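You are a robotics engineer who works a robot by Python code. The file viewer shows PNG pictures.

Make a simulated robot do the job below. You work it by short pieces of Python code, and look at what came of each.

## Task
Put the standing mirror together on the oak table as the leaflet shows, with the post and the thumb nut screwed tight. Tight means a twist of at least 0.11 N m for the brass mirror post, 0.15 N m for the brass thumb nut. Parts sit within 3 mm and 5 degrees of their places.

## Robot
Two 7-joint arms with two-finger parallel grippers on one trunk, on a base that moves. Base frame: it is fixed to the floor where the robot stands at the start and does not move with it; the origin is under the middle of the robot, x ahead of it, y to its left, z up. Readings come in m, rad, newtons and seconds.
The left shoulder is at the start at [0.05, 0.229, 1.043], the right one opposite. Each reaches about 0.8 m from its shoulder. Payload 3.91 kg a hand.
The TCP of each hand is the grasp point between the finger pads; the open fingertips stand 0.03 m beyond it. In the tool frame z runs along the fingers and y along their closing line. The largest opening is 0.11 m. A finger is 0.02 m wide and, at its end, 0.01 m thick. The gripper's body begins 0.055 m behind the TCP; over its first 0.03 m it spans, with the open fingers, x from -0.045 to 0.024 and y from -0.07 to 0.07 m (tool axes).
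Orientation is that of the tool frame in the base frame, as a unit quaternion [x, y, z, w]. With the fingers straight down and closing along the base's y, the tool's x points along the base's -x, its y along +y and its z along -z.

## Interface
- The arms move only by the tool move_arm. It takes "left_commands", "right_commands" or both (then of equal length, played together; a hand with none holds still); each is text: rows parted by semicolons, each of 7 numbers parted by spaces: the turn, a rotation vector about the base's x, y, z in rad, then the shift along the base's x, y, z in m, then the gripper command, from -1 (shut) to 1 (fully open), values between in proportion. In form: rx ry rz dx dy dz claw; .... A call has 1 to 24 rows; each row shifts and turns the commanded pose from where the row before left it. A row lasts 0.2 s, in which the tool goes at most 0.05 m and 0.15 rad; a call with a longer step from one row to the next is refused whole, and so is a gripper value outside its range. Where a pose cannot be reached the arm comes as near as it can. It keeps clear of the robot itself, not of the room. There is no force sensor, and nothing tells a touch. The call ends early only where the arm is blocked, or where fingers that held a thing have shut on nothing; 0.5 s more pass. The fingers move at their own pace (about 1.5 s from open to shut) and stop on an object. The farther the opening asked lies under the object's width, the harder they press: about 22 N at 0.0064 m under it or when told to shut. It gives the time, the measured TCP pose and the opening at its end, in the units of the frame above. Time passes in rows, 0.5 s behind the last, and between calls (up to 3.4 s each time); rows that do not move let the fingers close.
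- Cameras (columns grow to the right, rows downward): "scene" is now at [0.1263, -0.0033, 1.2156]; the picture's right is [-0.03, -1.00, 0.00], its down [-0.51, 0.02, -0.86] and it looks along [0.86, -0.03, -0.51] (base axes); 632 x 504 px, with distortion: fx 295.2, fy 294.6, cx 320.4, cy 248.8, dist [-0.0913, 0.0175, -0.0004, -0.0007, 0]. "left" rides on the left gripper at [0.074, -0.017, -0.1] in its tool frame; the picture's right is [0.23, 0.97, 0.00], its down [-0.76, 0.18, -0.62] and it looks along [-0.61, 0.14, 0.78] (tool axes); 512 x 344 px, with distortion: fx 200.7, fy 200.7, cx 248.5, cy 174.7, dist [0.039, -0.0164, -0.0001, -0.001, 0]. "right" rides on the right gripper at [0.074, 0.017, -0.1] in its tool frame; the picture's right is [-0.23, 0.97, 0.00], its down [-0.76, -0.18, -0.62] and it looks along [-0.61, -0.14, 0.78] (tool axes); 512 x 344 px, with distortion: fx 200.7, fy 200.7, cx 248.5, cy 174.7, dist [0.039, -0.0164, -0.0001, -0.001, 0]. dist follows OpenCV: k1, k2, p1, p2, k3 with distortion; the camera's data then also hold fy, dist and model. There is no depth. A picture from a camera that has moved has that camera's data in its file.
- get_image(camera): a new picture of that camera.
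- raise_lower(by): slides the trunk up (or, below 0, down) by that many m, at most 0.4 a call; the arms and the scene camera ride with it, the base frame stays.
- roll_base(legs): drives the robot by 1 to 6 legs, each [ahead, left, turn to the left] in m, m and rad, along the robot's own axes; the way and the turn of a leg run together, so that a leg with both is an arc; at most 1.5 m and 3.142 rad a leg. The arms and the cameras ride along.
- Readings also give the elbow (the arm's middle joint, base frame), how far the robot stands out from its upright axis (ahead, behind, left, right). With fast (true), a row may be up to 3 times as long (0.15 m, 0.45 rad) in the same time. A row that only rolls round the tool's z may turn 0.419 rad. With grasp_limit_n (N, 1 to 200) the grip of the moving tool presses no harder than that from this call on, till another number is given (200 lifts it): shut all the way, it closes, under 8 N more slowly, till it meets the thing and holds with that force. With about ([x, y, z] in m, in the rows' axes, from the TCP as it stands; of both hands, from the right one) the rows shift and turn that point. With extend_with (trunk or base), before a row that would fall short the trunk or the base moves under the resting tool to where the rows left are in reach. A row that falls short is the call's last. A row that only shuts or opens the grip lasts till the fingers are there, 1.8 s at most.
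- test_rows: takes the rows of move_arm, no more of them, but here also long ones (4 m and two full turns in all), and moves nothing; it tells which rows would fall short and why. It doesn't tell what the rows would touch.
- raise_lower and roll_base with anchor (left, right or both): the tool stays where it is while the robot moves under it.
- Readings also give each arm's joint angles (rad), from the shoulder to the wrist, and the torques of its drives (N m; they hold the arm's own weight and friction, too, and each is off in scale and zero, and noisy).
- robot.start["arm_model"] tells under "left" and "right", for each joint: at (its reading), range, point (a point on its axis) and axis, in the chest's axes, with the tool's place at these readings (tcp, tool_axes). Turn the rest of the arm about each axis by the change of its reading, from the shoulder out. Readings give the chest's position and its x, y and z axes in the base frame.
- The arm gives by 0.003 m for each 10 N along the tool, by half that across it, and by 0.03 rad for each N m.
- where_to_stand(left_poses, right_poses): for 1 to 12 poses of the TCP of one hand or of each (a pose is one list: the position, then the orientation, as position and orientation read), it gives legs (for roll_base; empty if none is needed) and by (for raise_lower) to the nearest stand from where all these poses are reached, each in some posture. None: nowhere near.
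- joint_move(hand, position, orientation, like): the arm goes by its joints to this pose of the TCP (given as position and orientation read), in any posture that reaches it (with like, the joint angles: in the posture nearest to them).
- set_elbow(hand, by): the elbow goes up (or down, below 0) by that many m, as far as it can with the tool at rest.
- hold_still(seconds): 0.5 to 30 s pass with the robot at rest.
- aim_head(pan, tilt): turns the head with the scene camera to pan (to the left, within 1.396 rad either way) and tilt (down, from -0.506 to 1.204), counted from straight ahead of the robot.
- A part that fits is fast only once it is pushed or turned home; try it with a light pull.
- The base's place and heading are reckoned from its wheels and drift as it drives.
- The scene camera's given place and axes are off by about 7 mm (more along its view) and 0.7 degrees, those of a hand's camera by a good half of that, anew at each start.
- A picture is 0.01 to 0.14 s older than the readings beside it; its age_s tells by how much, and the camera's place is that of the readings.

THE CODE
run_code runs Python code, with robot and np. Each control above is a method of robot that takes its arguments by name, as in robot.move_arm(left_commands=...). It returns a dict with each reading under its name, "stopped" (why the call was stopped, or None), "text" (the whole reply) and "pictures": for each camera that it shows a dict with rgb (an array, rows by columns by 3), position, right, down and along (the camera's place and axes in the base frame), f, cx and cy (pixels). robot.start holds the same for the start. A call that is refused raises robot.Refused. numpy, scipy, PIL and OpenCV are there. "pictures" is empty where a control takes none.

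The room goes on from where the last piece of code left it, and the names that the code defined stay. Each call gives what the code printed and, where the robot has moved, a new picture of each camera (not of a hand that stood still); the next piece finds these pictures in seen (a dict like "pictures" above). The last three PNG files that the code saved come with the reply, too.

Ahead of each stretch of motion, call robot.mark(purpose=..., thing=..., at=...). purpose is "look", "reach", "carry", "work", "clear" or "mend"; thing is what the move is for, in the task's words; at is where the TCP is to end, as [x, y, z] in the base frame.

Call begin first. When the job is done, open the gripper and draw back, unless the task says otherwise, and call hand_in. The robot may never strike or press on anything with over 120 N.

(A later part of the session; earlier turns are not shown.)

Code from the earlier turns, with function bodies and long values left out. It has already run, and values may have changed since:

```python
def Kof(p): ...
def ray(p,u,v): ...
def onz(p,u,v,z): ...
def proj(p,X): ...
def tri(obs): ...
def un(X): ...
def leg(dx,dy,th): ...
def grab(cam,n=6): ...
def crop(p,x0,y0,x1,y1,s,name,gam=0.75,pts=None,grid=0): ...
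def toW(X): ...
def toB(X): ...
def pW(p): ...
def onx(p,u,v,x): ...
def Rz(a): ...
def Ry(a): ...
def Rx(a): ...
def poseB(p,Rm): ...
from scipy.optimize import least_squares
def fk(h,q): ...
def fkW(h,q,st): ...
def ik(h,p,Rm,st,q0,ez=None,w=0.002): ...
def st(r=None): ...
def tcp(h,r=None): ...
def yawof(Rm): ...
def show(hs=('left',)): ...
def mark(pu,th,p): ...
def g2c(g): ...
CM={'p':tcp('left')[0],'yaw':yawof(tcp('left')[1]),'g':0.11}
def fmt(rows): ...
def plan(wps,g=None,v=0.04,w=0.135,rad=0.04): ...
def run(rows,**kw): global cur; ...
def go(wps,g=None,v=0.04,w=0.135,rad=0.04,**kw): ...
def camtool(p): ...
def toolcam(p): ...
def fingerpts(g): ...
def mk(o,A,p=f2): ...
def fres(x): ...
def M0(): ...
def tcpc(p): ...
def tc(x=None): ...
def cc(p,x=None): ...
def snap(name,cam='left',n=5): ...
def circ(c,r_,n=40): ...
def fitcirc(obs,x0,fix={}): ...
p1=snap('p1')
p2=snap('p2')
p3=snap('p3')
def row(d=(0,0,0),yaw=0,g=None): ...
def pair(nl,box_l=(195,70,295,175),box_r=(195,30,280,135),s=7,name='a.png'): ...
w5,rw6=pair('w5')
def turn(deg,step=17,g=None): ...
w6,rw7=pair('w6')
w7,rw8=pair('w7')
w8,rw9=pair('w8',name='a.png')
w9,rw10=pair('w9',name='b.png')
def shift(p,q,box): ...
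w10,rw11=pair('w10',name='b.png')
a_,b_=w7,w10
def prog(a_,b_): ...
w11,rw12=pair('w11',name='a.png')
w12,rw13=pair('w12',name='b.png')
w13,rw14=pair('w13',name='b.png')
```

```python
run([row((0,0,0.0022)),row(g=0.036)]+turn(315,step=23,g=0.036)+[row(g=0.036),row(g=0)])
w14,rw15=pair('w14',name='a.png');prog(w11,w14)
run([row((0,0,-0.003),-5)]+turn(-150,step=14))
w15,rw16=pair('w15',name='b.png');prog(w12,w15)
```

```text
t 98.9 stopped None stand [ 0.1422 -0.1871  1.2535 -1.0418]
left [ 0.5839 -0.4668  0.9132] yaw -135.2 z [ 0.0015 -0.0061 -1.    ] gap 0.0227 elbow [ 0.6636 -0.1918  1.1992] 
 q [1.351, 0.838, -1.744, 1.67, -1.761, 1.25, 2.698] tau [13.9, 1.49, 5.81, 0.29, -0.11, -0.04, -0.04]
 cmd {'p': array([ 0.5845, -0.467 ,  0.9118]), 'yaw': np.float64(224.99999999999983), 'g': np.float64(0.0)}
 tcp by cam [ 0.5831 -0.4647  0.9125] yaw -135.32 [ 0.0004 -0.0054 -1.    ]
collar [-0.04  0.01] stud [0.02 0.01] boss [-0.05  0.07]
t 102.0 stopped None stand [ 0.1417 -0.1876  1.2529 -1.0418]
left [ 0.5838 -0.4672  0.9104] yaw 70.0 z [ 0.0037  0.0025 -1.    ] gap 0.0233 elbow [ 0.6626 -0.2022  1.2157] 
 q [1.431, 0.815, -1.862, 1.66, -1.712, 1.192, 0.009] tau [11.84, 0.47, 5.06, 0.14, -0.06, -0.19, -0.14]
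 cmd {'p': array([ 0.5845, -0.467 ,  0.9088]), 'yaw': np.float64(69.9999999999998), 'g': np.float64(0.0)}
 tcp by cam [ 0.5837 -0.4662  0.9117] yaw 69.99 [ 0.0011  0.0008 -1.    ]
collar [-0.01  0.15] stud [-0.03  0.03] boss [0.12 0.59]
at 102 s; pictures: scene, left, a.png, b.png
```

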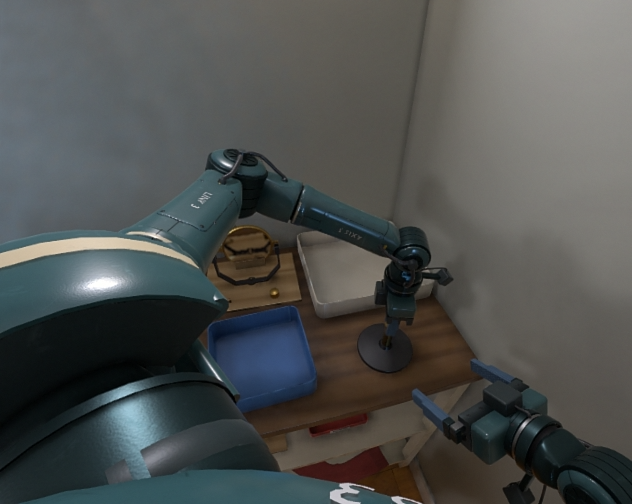

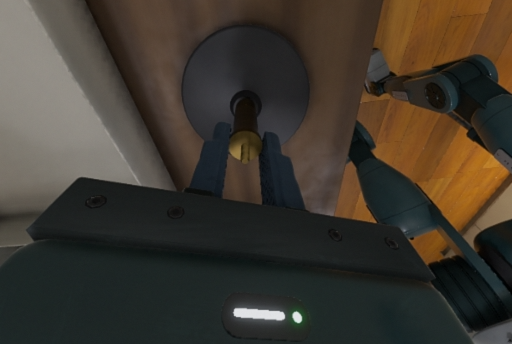

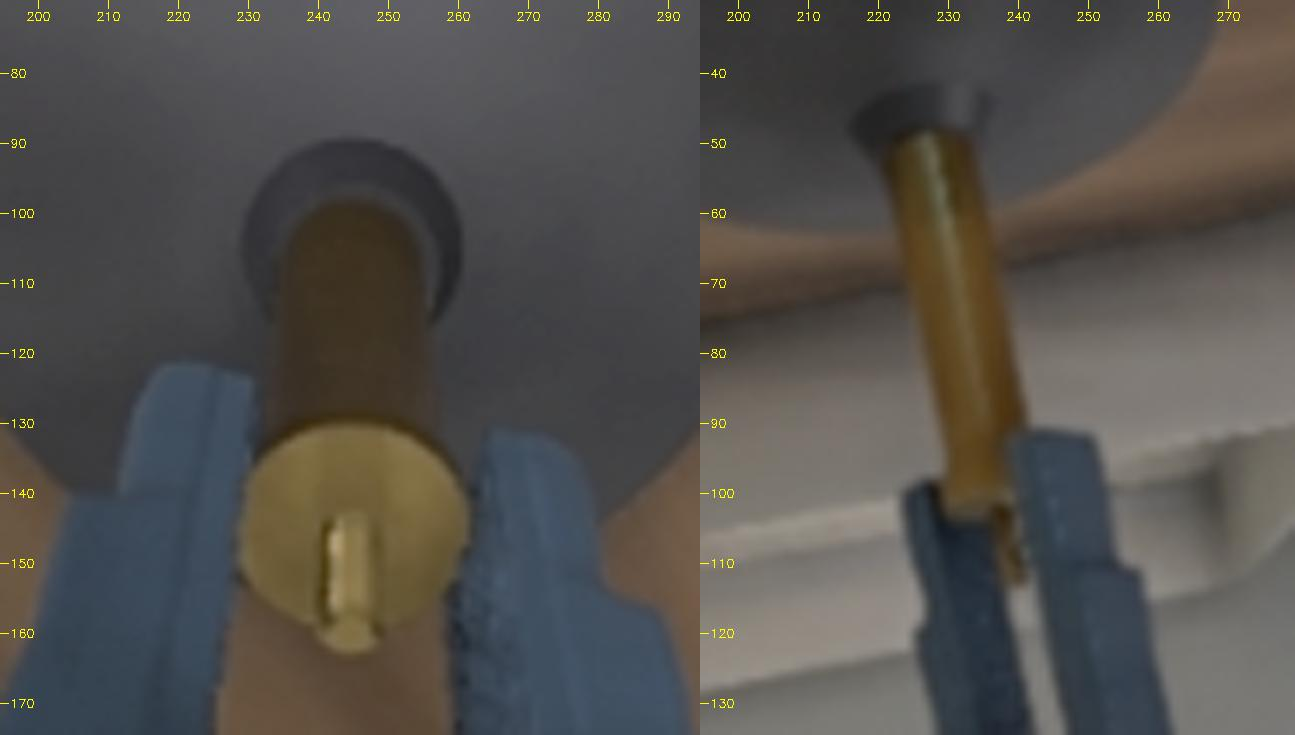

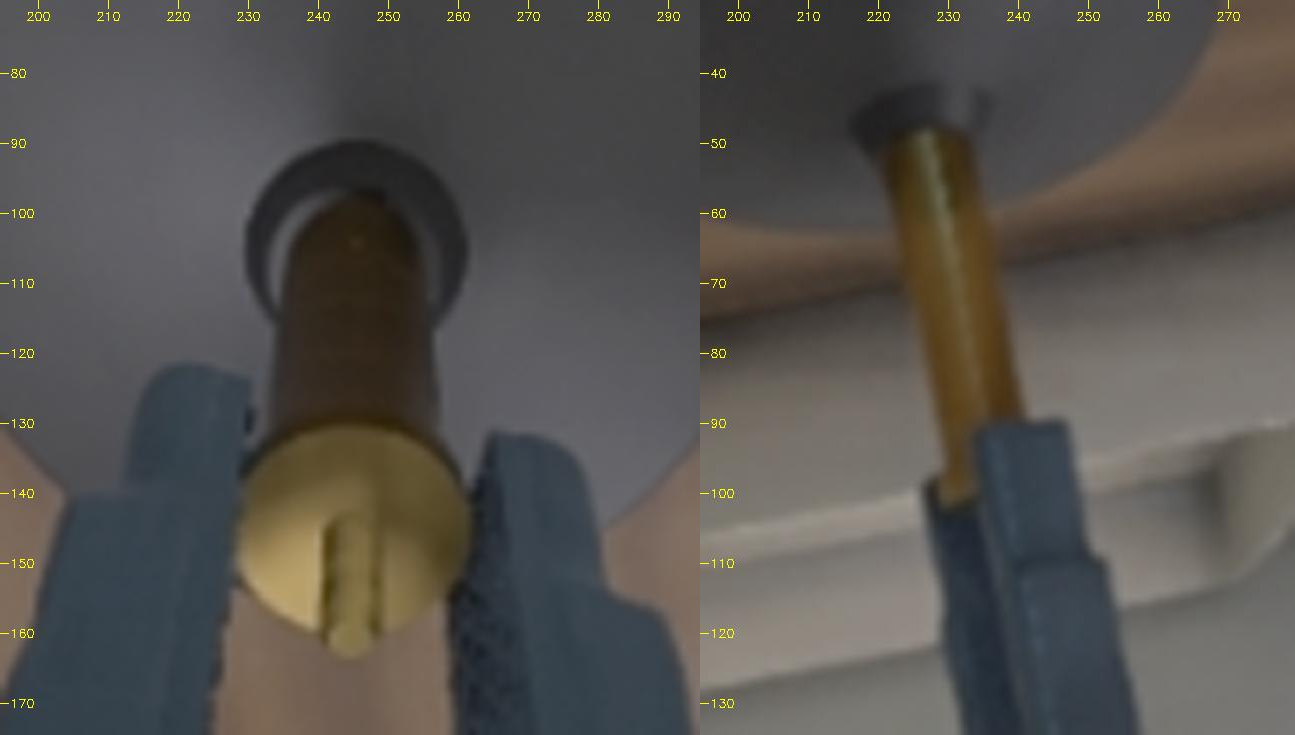

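```python
run([row((0,0,-0.0015),-3)]+turn(-37,step=8))
w16,rw17=pair('w16',name='b.png');prog(w15,w16)
```

```text
t 103.7 stopped None stand [ 0.1411 -0.1865  1.2548 -1.0418]
left [ 0.5838 -0.4681  0.9089] yaw 30.3 z [ 0.  0. -1.] gap 0.0232 elbow [ 0.6606 -0.1998  1.2193] 
 q [1.443, 0.81, -1.89, 1.655, -1.7, 1.171, -0.688] tau [13.31, 0.54, 5.54, -1.23, -0.33, -0.08, -0.12]
 cmd {'p': array([ 0.5845, -0.467 ,  0.9073]), 'yaw': np.float64(29.999999999999794), 'g': np.float64(0.0)}
 tcp by cam [ 0.5823 -0.4663  0.9096] yaw 30.18 [-0.0011  0.0004 -1.    ]
collar [0.11 0.97] stud [-0.01  0.08] boss [-0.44  0.4 ]
at 104 s; pictures: scene, left, b.png
```

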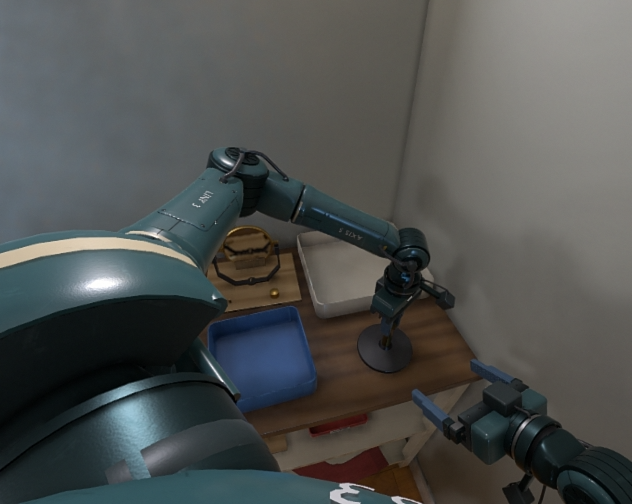

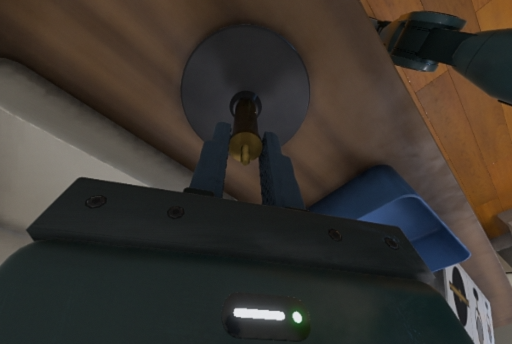

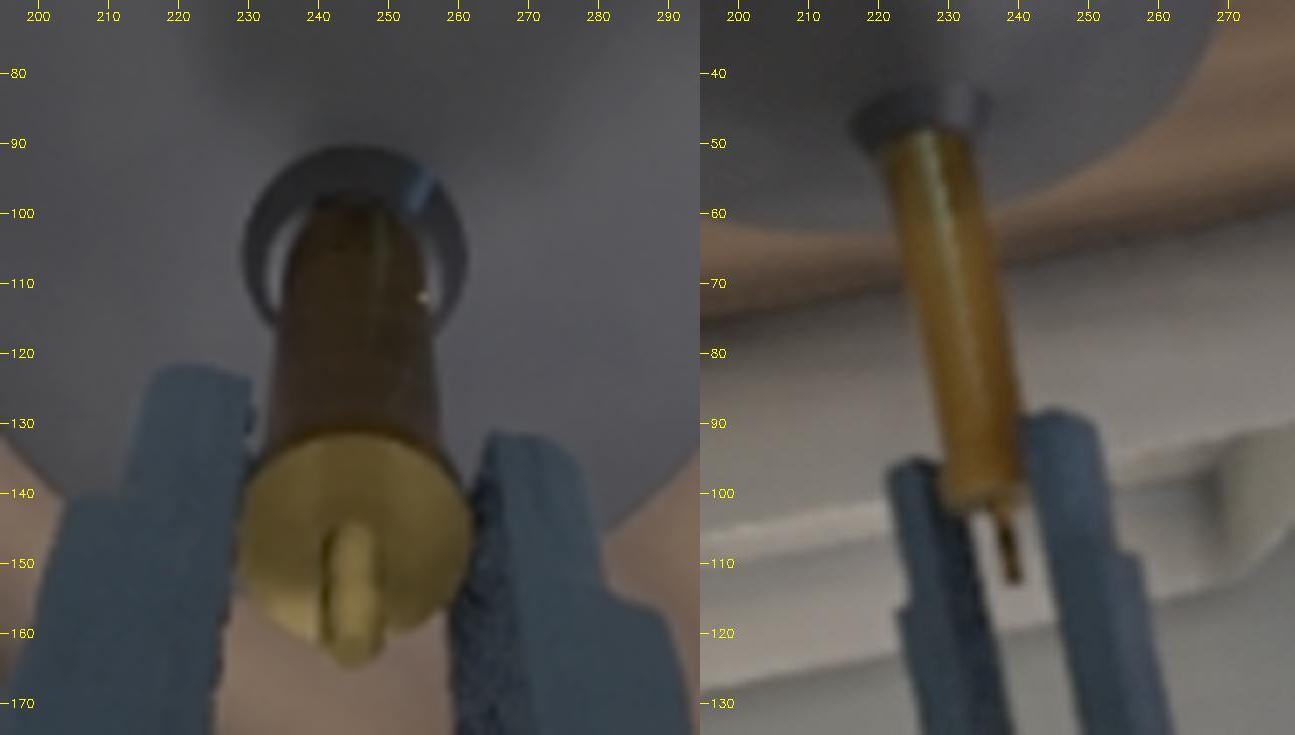

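```python
run([row(),row((0,0,-0.0025))]+turn(-35,step=8),grasp_limit_n=200)
w17,rw18=pair('w17',name='b.png');prog(w16,w17)
o=robot.get_image(camera='left');print(o.keys())
```

```text
t 105.5 stopped None stand [ 0.1416 -0.1877  1.2561 -1.0418]
left [ 0.5837 -0.4664  0.9087] yaw -4.4 z [ 0.0035 -0.002  -1.    ] gap 0.023 elbow [ 0.6608 -0.2023  1.2237] 
 q [1.454, 0.805, -1.915, 1.653, -1.702, 1.152, -1.286] tau [12.63, -0.08, 4.83, 0.17, -0.26, -0.17, -0.35]
 cmd {'p': array([ 0.5845, -0.467 ,  0.9048]), 'yaw': np.float64(-5.000000000000213), 'g': np.float64(0.0)}
 tcp by cam [ 0.5821 -0.4672  0.9069] yaw -4.43 [ 0.0022 -0.0037 -1.    ]
collar [-0.06  0.61] stud [-0.35  0.17] boss [-0.01 -0.05]
dict_keys(['stopped', 'text', 'taken', 'pictures'])
at 106 s; pictures: scene, left, b.png
```

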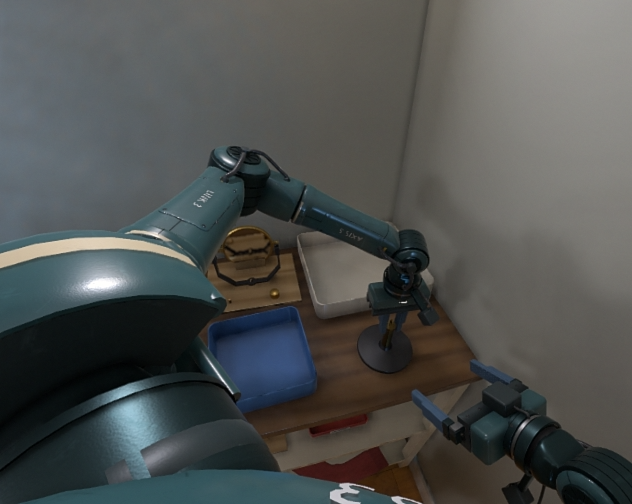

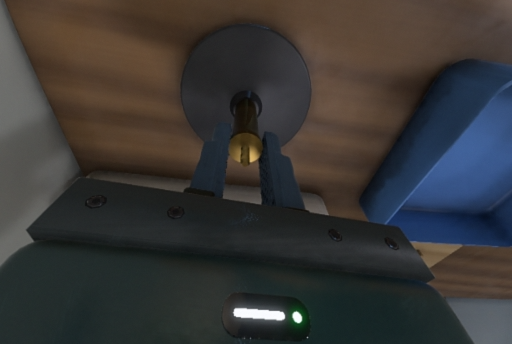

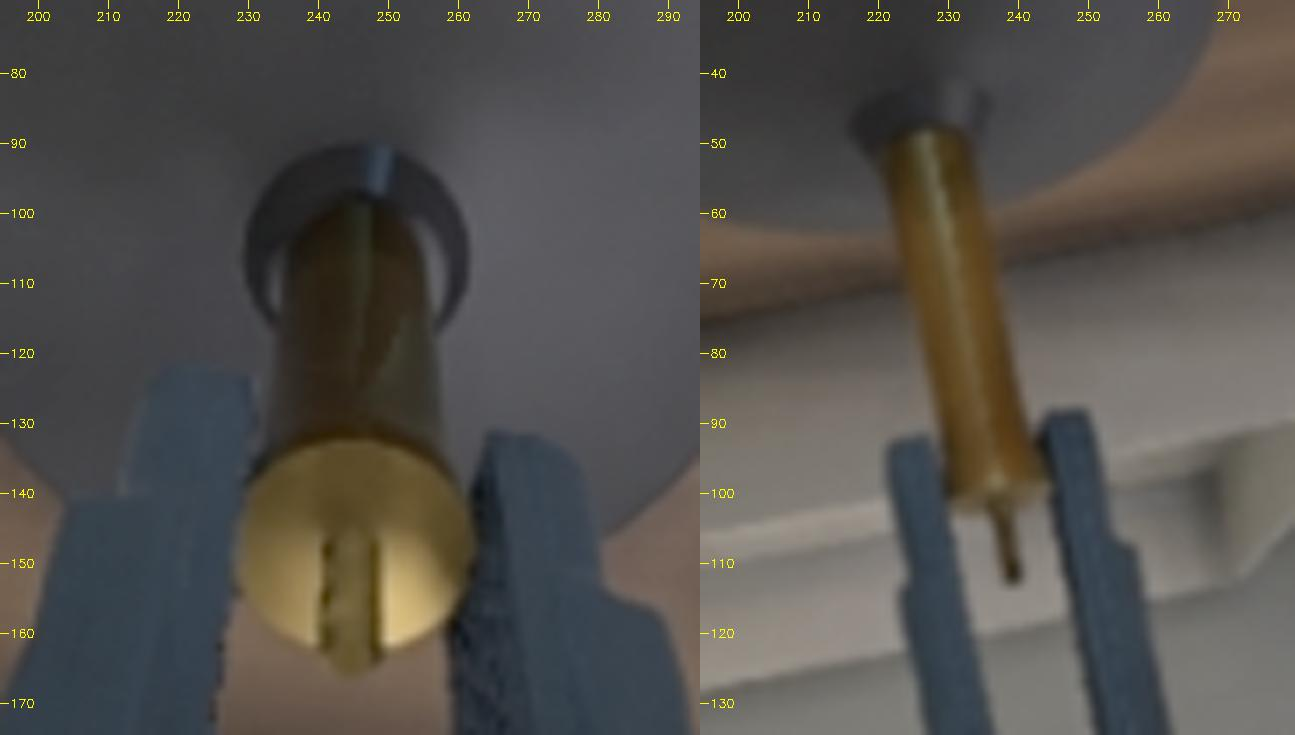

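```python
mark('clear','brass mirror post',[0.583,-0.466,0.98])
run([row((0,0,0.002)),row(g=0.04)])
w18=snap('w18')
mark('reach','yoke',[0.868,-0.092,0.95])
go([[0.5845,-0.467,1.0,-4],[0.76,-0.23,1.06,-2],[0.862,-0.095,1.04,-1]],rad=0.07)
y1=snap('y1');ry1=snap('ry1','right');sy1=snap('sy1','scene')
crop(y1,60,20,320,190,4.5,'a.png',0.7,grid=10)
crop(ry1,195,30,280,135,8,'b.png',0.7,grid=10)
```

```text
t 106.2 stopped None stand [ 0.1419 -0.188   1.256  -1.0419]
left [ 0.5837 -0.4664  0.9087] yaw -5.0 z [ 0.0027  0.0007 -1.    ] gap 0.0397 elbow [ 0.6608 -0.2023  1.2237] 
 q [1.454, 0.806, -1.915, 1.656, -1.702, 1.152, -1.293] tau [13.61, 0.33, 5.82, 0.16, 0.08, -0.03, -0.04]
 cmd {'p': array([ 0.5845, -0.467 ,  0.9068]), 'yaw': np.float64(-5.000000000000213), 'g': np.float64(0.04)}
 tcp by cam [ 0.5823 -0.4667  0.908 ] yaw -4.98 [ 0.0029 -0.0014 -1.    ]
t 109.9 stopped None stand [ 0.1421 -0.1872  1.2531 -1.0419]
left [ 0.8606 -0.0938  1.0416] yaw -1.2 z [ 0.0026 -0.0036 -1.    ] gap 0.0397 elbow [0.6107 0.0716 1.2372] 
 q [1.765, 1.766, -1.784, 1.379, -1.602, 1.538, -2.505] tau [3.27, -2.43, 6.4, -0.29, -0.04, 0.09, 0.07]
 cmd {'p': array([ 0.862, -0.095,  1.04 ]), 'yaw': np.float64(-1.0), 'g': np.float64(0.04)}
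 tcp by cam [ 0.8609 -0.093   1.041 ] yaw -1.24 [ 0.0008 -0.0029 -1.    ]
at 110 s; pictures: scene, left, a.png, b.png
```

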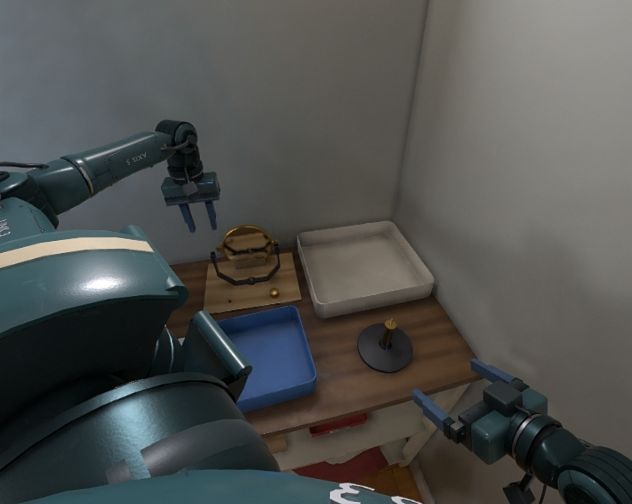

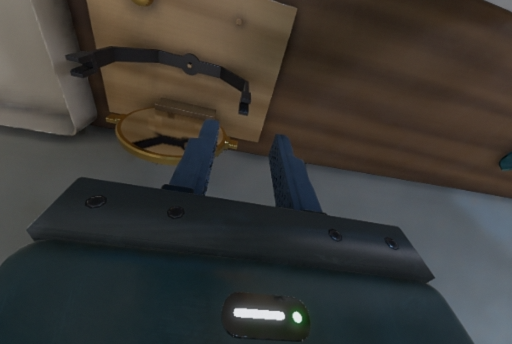

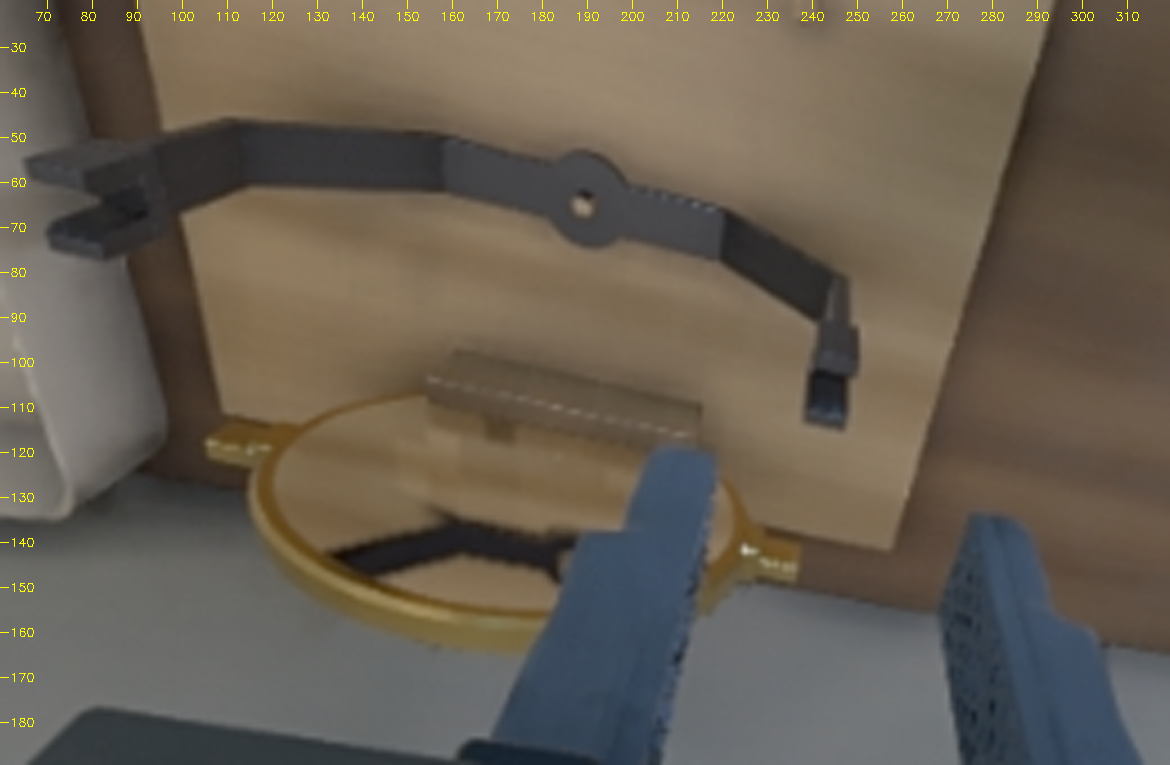

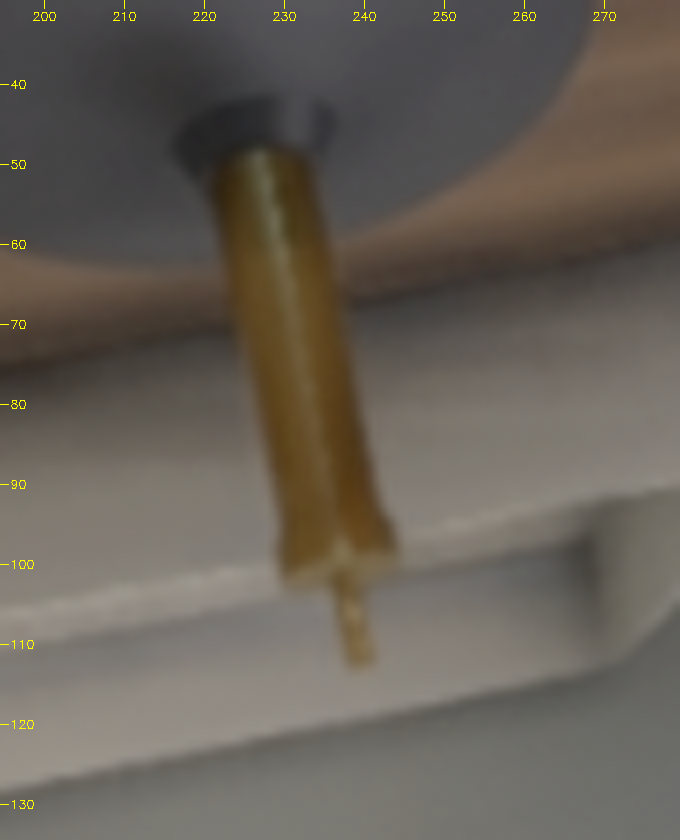

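```python
a,b,c=cc(p1),cc(p2),cc(y1)
for n,u1,u2,u3 in [('peg top',(298.8,29.3),(329.5,40.6),(189.2,65)),('bend a',(262.8,12.8),(282.3,15.5),(219.7,77.3)),('bend b',(261,29.5),(277.5,37.5),(220.5,65.8)),('bend c',(333.5,28),(377.5,41.5),(158.7,62)),('bend d',(330,43),(367.8,60.5),(158,49.7)),('bend e',(381,38),(449,61),(114.5,60.3)),('bend f',(374.5,54),(434.5,81.8),(111,46.3)),('hub',(297,28),(327,38.5),(189.8,63.8))]:
    print(n,tri([(a,*u1),(b,*u2),(c,*u3)]))
crop(y1,225,70,270,125,14,'a.png',0.5,grid=5)
crop(y1,58,40,120,85,14,'b.png',0.5,grid=5)
crop(p1,385,32,445,80,14,'c.png',0.5,grid=5)
```

```text
peg top (array([ 0.8659, -0.1751,  0.8185]), [0.0006973370008440383, 0.0005845465963325658, 0.00041249739831039265])
bend a (array([ 0.8746, -0.131 ,  0.8114]), [0.0010242298253154284, 0.0005968139229690463, 0.0007243667312550144])
bend b (array([ 0.8592, -0.1317,  0.8104]), [0.0007908629812418539, 0.00047647970358571224, 0.0007837343881228687])
bend c (array([ 0.8725, -0.2176,  0.8148]), [0.0015866194430948488, 0.0005962721058231562, 0.0010394262818355423])
bend d (array([ 0.8576, -0.219 ,  0.8126]), [0.0007253068495391049, 0.0005700790391891215, 0.00019513800532540467])
bend e (array([ 0.8719, -0.2569,  0.8542]), [0.0012312625039314355, 0.0006876876372962448, 0.001240976309000753])
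bend f (array([ 0.8571, -0.2582,  0.8535]), [0.0011516162216791883, 0.0010016405324334658, 0.001341127678611235])
hub (array([ 0.8665, -0.1755,  0.8088]), [0.0013956153275957353, 0.0005135834818829283, 0.001198024535500195])
at 110 s; pictures: a.png, b.png, c.png
```

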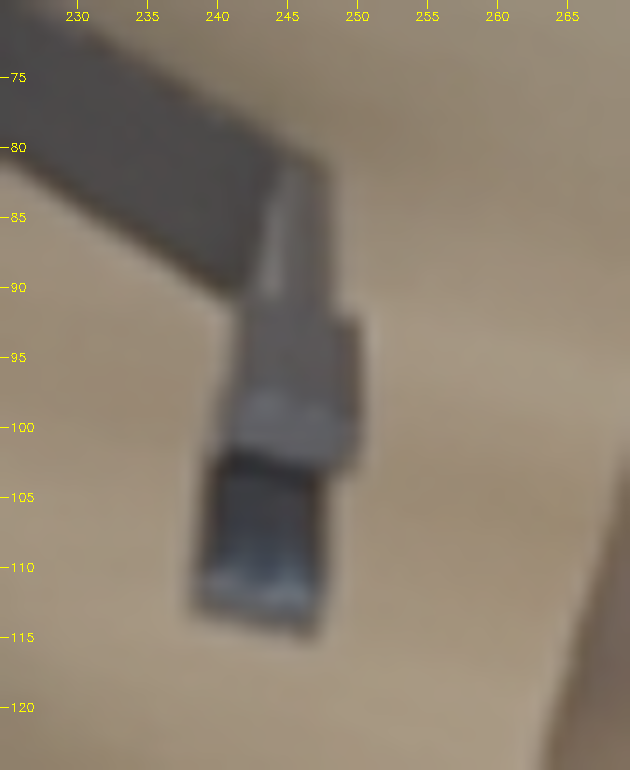

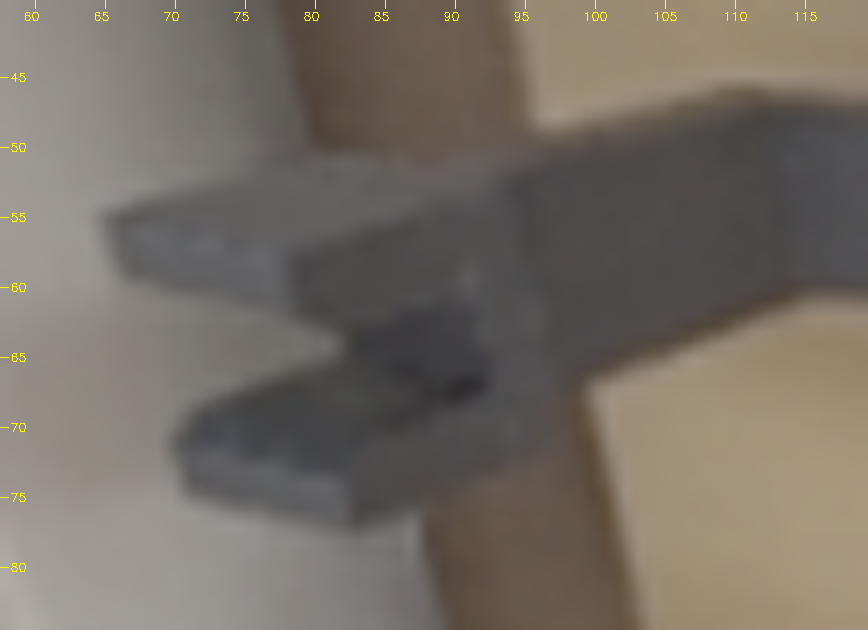

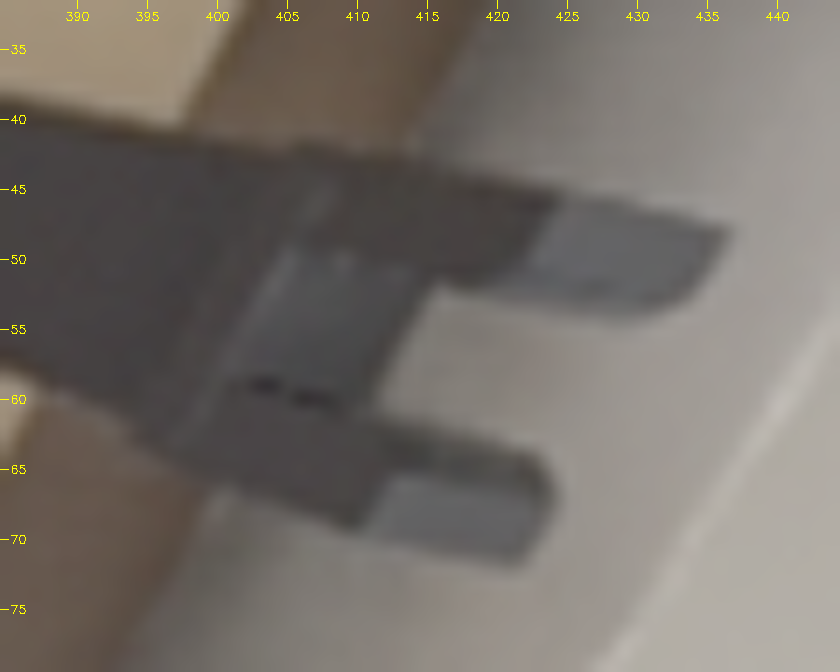

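```python
FK={}
for n,u1,u3 in [('R+x out',(437,47.8),(70.7,74.7)),('R+x in',(424.7,45.3),(83,77.3)),('R-x out',(421.7,72.2),(64.6,54.7)),('R-x in',(410,69.5),(77.8,57.8)),('L-x out',(211.8,32),(250.2,99.8)),('L-x in',(226,34.8),(240.5,97.8)),('L+x out',(213,1.3),(247.3,115.3)),('L+x in',(228,4.5),(238,113.3))]:
    FK[n]=tri([(a,*u1),(c,*u3)]);print(n,FK[n])
print('slot bottom',onx(c,92,64,0.864),onx(c,79,50.3,0.855))
print('board back',onz(c,257.5,141.5,0.806),onz(c,108.5,111.5,0.806),'table back',onz(c,300,162,0.798),'block',onz(c,160,97.5,0.806),onz(c,215,109.5,0.806))
for z in (0.875,0.88,0.885): print(onz(c,105.5,118,z),onz(c,237,144.5,z))
print('nut',tri([(a,325.3,94),(b,353.5,123.5),(cc(p3),364.5,140.5)]))
```

```text
R+x out (array([ 0.8739, -0.2642,  0.925 ]), [0.0004435451606595484, 0.00044354516065955976])
R+x in (array([ 0.8741, -0.2535,  0.9247]), [0.00043361328458528563, 0.00043361328458548523])
R-x out (array([ 0.8562, -0.2632,  0.9262]), [0.0004595461917117215, 0.00045954619171186076])
R-x in (array([ 0.8567, -0.2528,  0.9253]), [0.0004811973436796746, 0.0004811973436798099])
L-x out (array([ 0.8596, -0.088 ,  0.9274]), [0.0008365578924587649, 0.0008365578924587336])
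L-x in (array([ 0.8595, -0.0986,  0.9279]), [0.0007241203540771316, 0.0007241203540771335])
L+x out (array([ 0.877 , -0.088 ,  0.9267]), [0.00041248072502191344, 0.00041248072502191995])
L+x in (array([ 0.8769, -0.0984,  0.9268]), [0.00046825002592501585, 0.0004682500259250125])
slot bottom [ 0.864  -0.2506  0.9116] [ 0.855  -0.2622  0.9077]
board back [ 0.9725 -0.049   0.806 ] [ 0.9695 -0.3092  0.806 ] table back [1.0061 0.0512 0.798 ] block [ 0.9268 -0.2235  0.806 ] [ 0.9276 -0.1342  0.806 ]
[ 0.9432 -0.2736  0.875 ] [ 0.9464 -0.0902  0.875 ]
[ 0.9403 -0.2704  0.88  ] [ 0.9435 -0.0905  0.88  ]
[ 0.9374 -0.2673  0.885 ] [ 0.9406 -0.0908  0.885 ]
nut (array([ 0.8017, -0.2313,  0.8251]), [0.0004902249035773936, 0.0005795910728702919, 0.00020756324035170197])
at 110 s; pictures: none, as the robot has not moved
```

```python
go([[0.8694,-0.0948,0.985,-0.85],[0.8694,-0.0948,0.931,-0.85]],g=0.03,v=0.03)
y2=snap('y2')
t,Rm=tcpc(y2);off=np.array([0.8682,-0.0932])-(t+Rm[:,2]*.015)[:2];print(off)
if np.abs(off).max()<0.002:
    run([row(g=0)])
y3=snap('y3')
crop(y2,130,50,300,190,6,'a.png',0.6,grid=10,pts=proj(tc(),[[0,0,0.006]]))
crop(y3,130,50,300,190,6,'b.png',0.6,grid=10)
```

```text
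t 111.4 stopped None stand [ 0.1421 -0.1872  1.2532 -1.0418]
left [ 0.8669 -0.0936  0.9329] yaw -1.2 z [ 0.0026 -0.0036 -1.    ] gap 0.0296 elbow [0.6322 0.0488 1.241 ] 
 q [1.679, 1.649, -2.119, 1.241, -1.426, 1.15, -2.559] tau [3.82, -2.3, 5.56, -1.39, 0.14, -0.1, -0.01]
 cmd {'p': array([ 0.8694, -0.0948,  0.931 ]), 'yaw': np.float64(-0.8500000000000001), 'g': np.float64(0.03)}
 tcp by cam [ 0.8667 -0.0934  0.9328] yaw -1.18 [ 0.0017 -0.0023 -1.    ]
[0.0014 0.0003]
t 112.2 stopped None stand [ 0.1421 -0.1872  1.2532 -1.0419]
left [ 0.867  -0.0938  0.9329] yaw -0.8 z [ 0.0035 -0.0019 -1.    ] gap 0.0108 elbow [0.6322 0.0488 1.241 ] 
 q [1.677, 1.648, -2.117, 1.241, -1.426, 1.15, -2.548] tau [4.18, -2.13, 5.56, -1.54, 0.07, 0.03, 0.05]
 cmd {'p': array([ 0.8694, -0.0948,  0.931 ]), 'yaw': np.float64(-0.8500000000000001), 'g': np.float64(0.0)}
 tcp by cam [ 0.8673 -0.0938  0.9328] yaw -0.81 [ 0.0017 -0.0017 -1.    ]
at 112 s; pictures: scene, left, a.png, b.png
```

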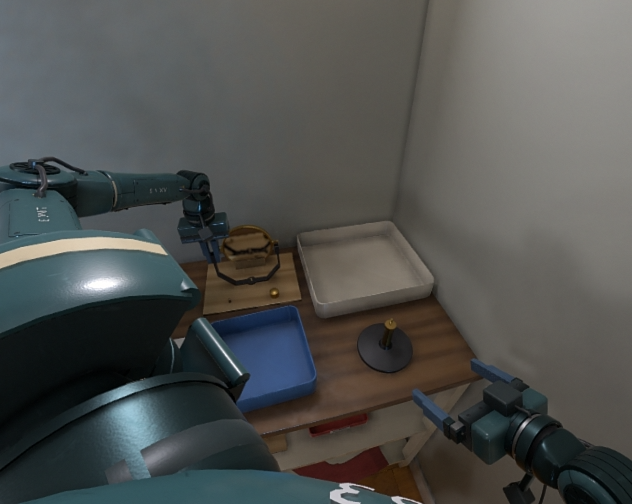

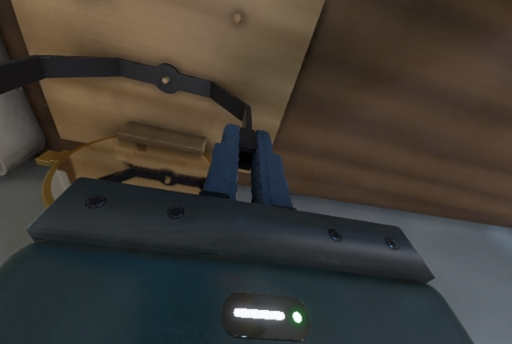

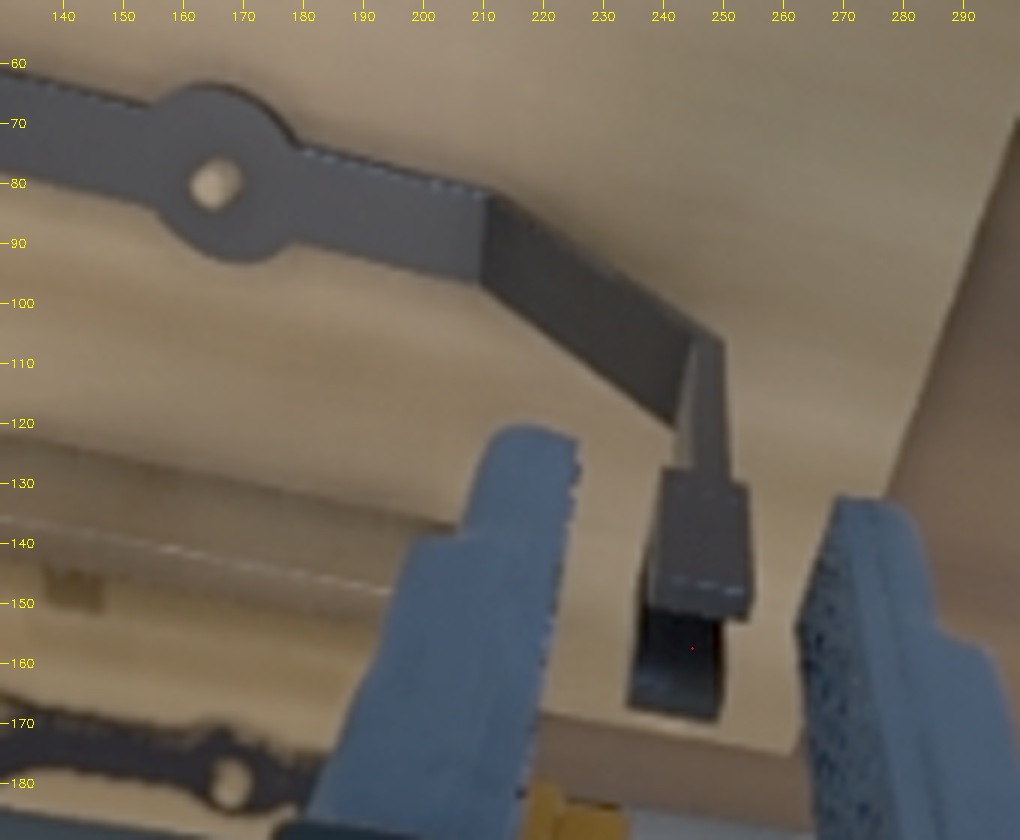

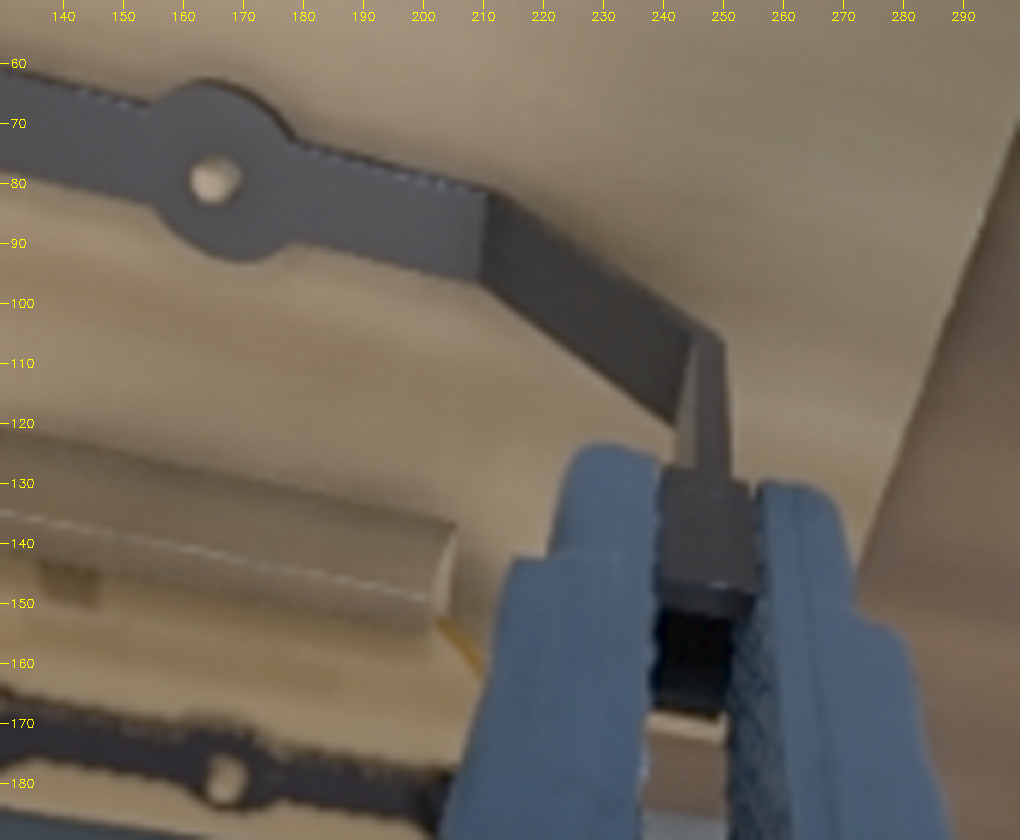

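```python
mark('carry','yoke',[0.584,-0.384,1.018])
go([[*CM['p'][:2],0.975,CM['yaw']]],v=0.018)
y4=snap('y4')
crop(y4,130,50,300,190,6,'b.png',0.6,grid=10)
```

```text
t 113.6 stopped None stand [ 0.1421 -0.1873  1.2532 -1.0418]
left [ 0.8678 -0.0948  0.9775] yaw -0.8 z [ 0.0035 -0.0019 -1.    ] gap 0.0108 elbow [0.6234 0.0612 1.2389] 
 q [1.717, 1.707, -1.974, 1.297, -1.518, 1.314, -2.524] tau [4.29, -2.12, 6.29, -0.72, 0.08, 0.0, 0.03]
 cmd {'p': array([ 0.8694, -0.0948,  0.975 ]), 'yaw': np.float64(-0.8500000000000001), 'g': np.float64(0.0)}
 tcp by cam [ 0.868  -0.0934  0.9777] yaw -0.69 [ 0.0036 -0.0022 -1.    ]
at 114 s; pictures: scene, left, b.png
```

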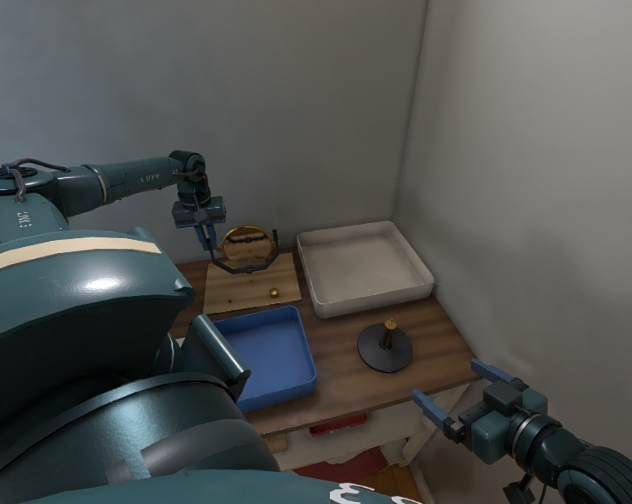

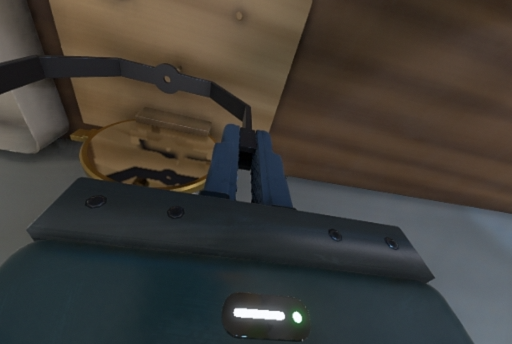

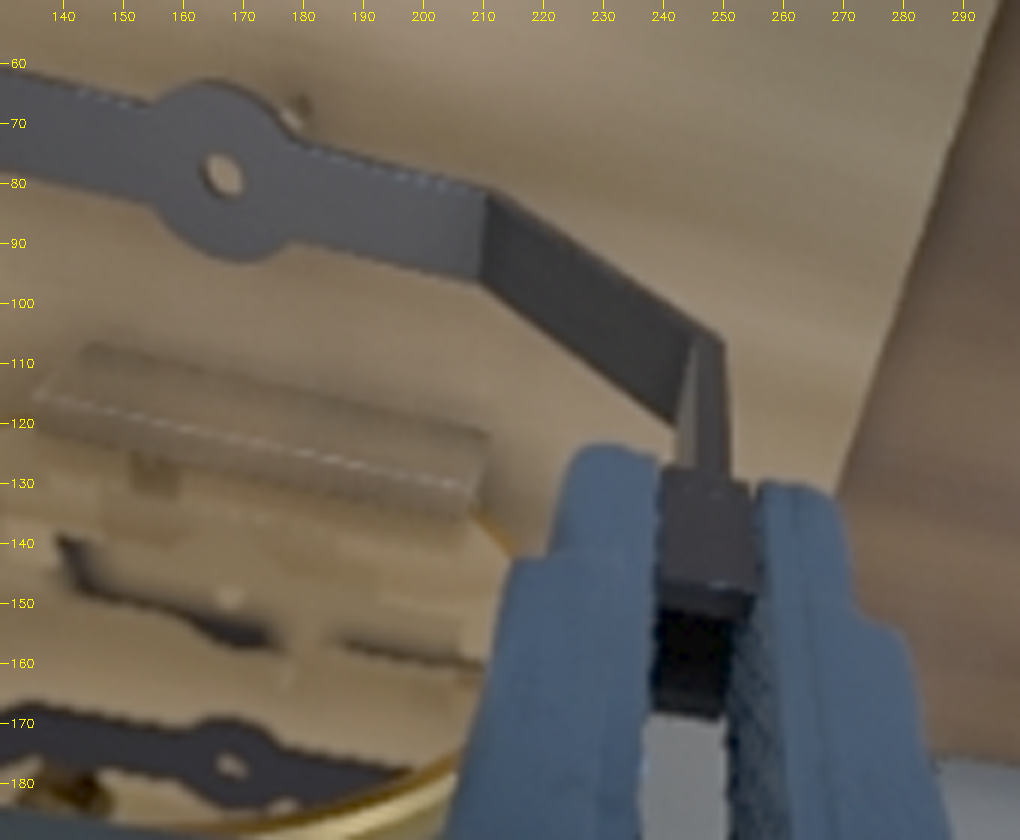

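```python
go([[0.86,-0.10,1.04,-0.85],[0.60,-0.37,1.08,-0.85],[0.5853,-0.3852,1.041,-0.85]],rad=0.05,v=0.035)
y5=snap('y5');ry5=snap('ry5','right');sy5=snap('sy5','scene')
crop(y5,135,45,205,110,14,'a.png',0.6,grid=5)
crop(ry5,205,85,275,140,14,'b.png',0.7,grid=5)
crop(ry5,160,70,340,220,6,'c.png',0.7,grid=10)
```

```text
t 117.2 stopped None stand [ 0.1422 -0.1876  1.2513 -1.0418]
left [ 0.5845 -0.3848  1.0438] yaw -0.8 z [ 0.0035 -0.0019 -1.    ] gap 0.0108 elbow [ 0.673  -0.1037  1.2702] 
 q [1.744, 1.141, -1.836, 2.061, -1.56, 1.442, -1.203] tau [9.9, -0.91, 6.19, -0.49, -0.05, -0.15, 0.01]
 cmd {'p': array([ 0.5853, -0.3852,  1.041 ]), 'yaw': np.float64(-0.8499999999999999), 'g': np.float64(0.0)}
 tcp by cam [ 0.5835 -0.385   1.0431] yaw -0.70 [ 0.0028 -0.0002 -1.    ]
at 117 s; pictures: scene, left, a.png, b.png, c.png
```

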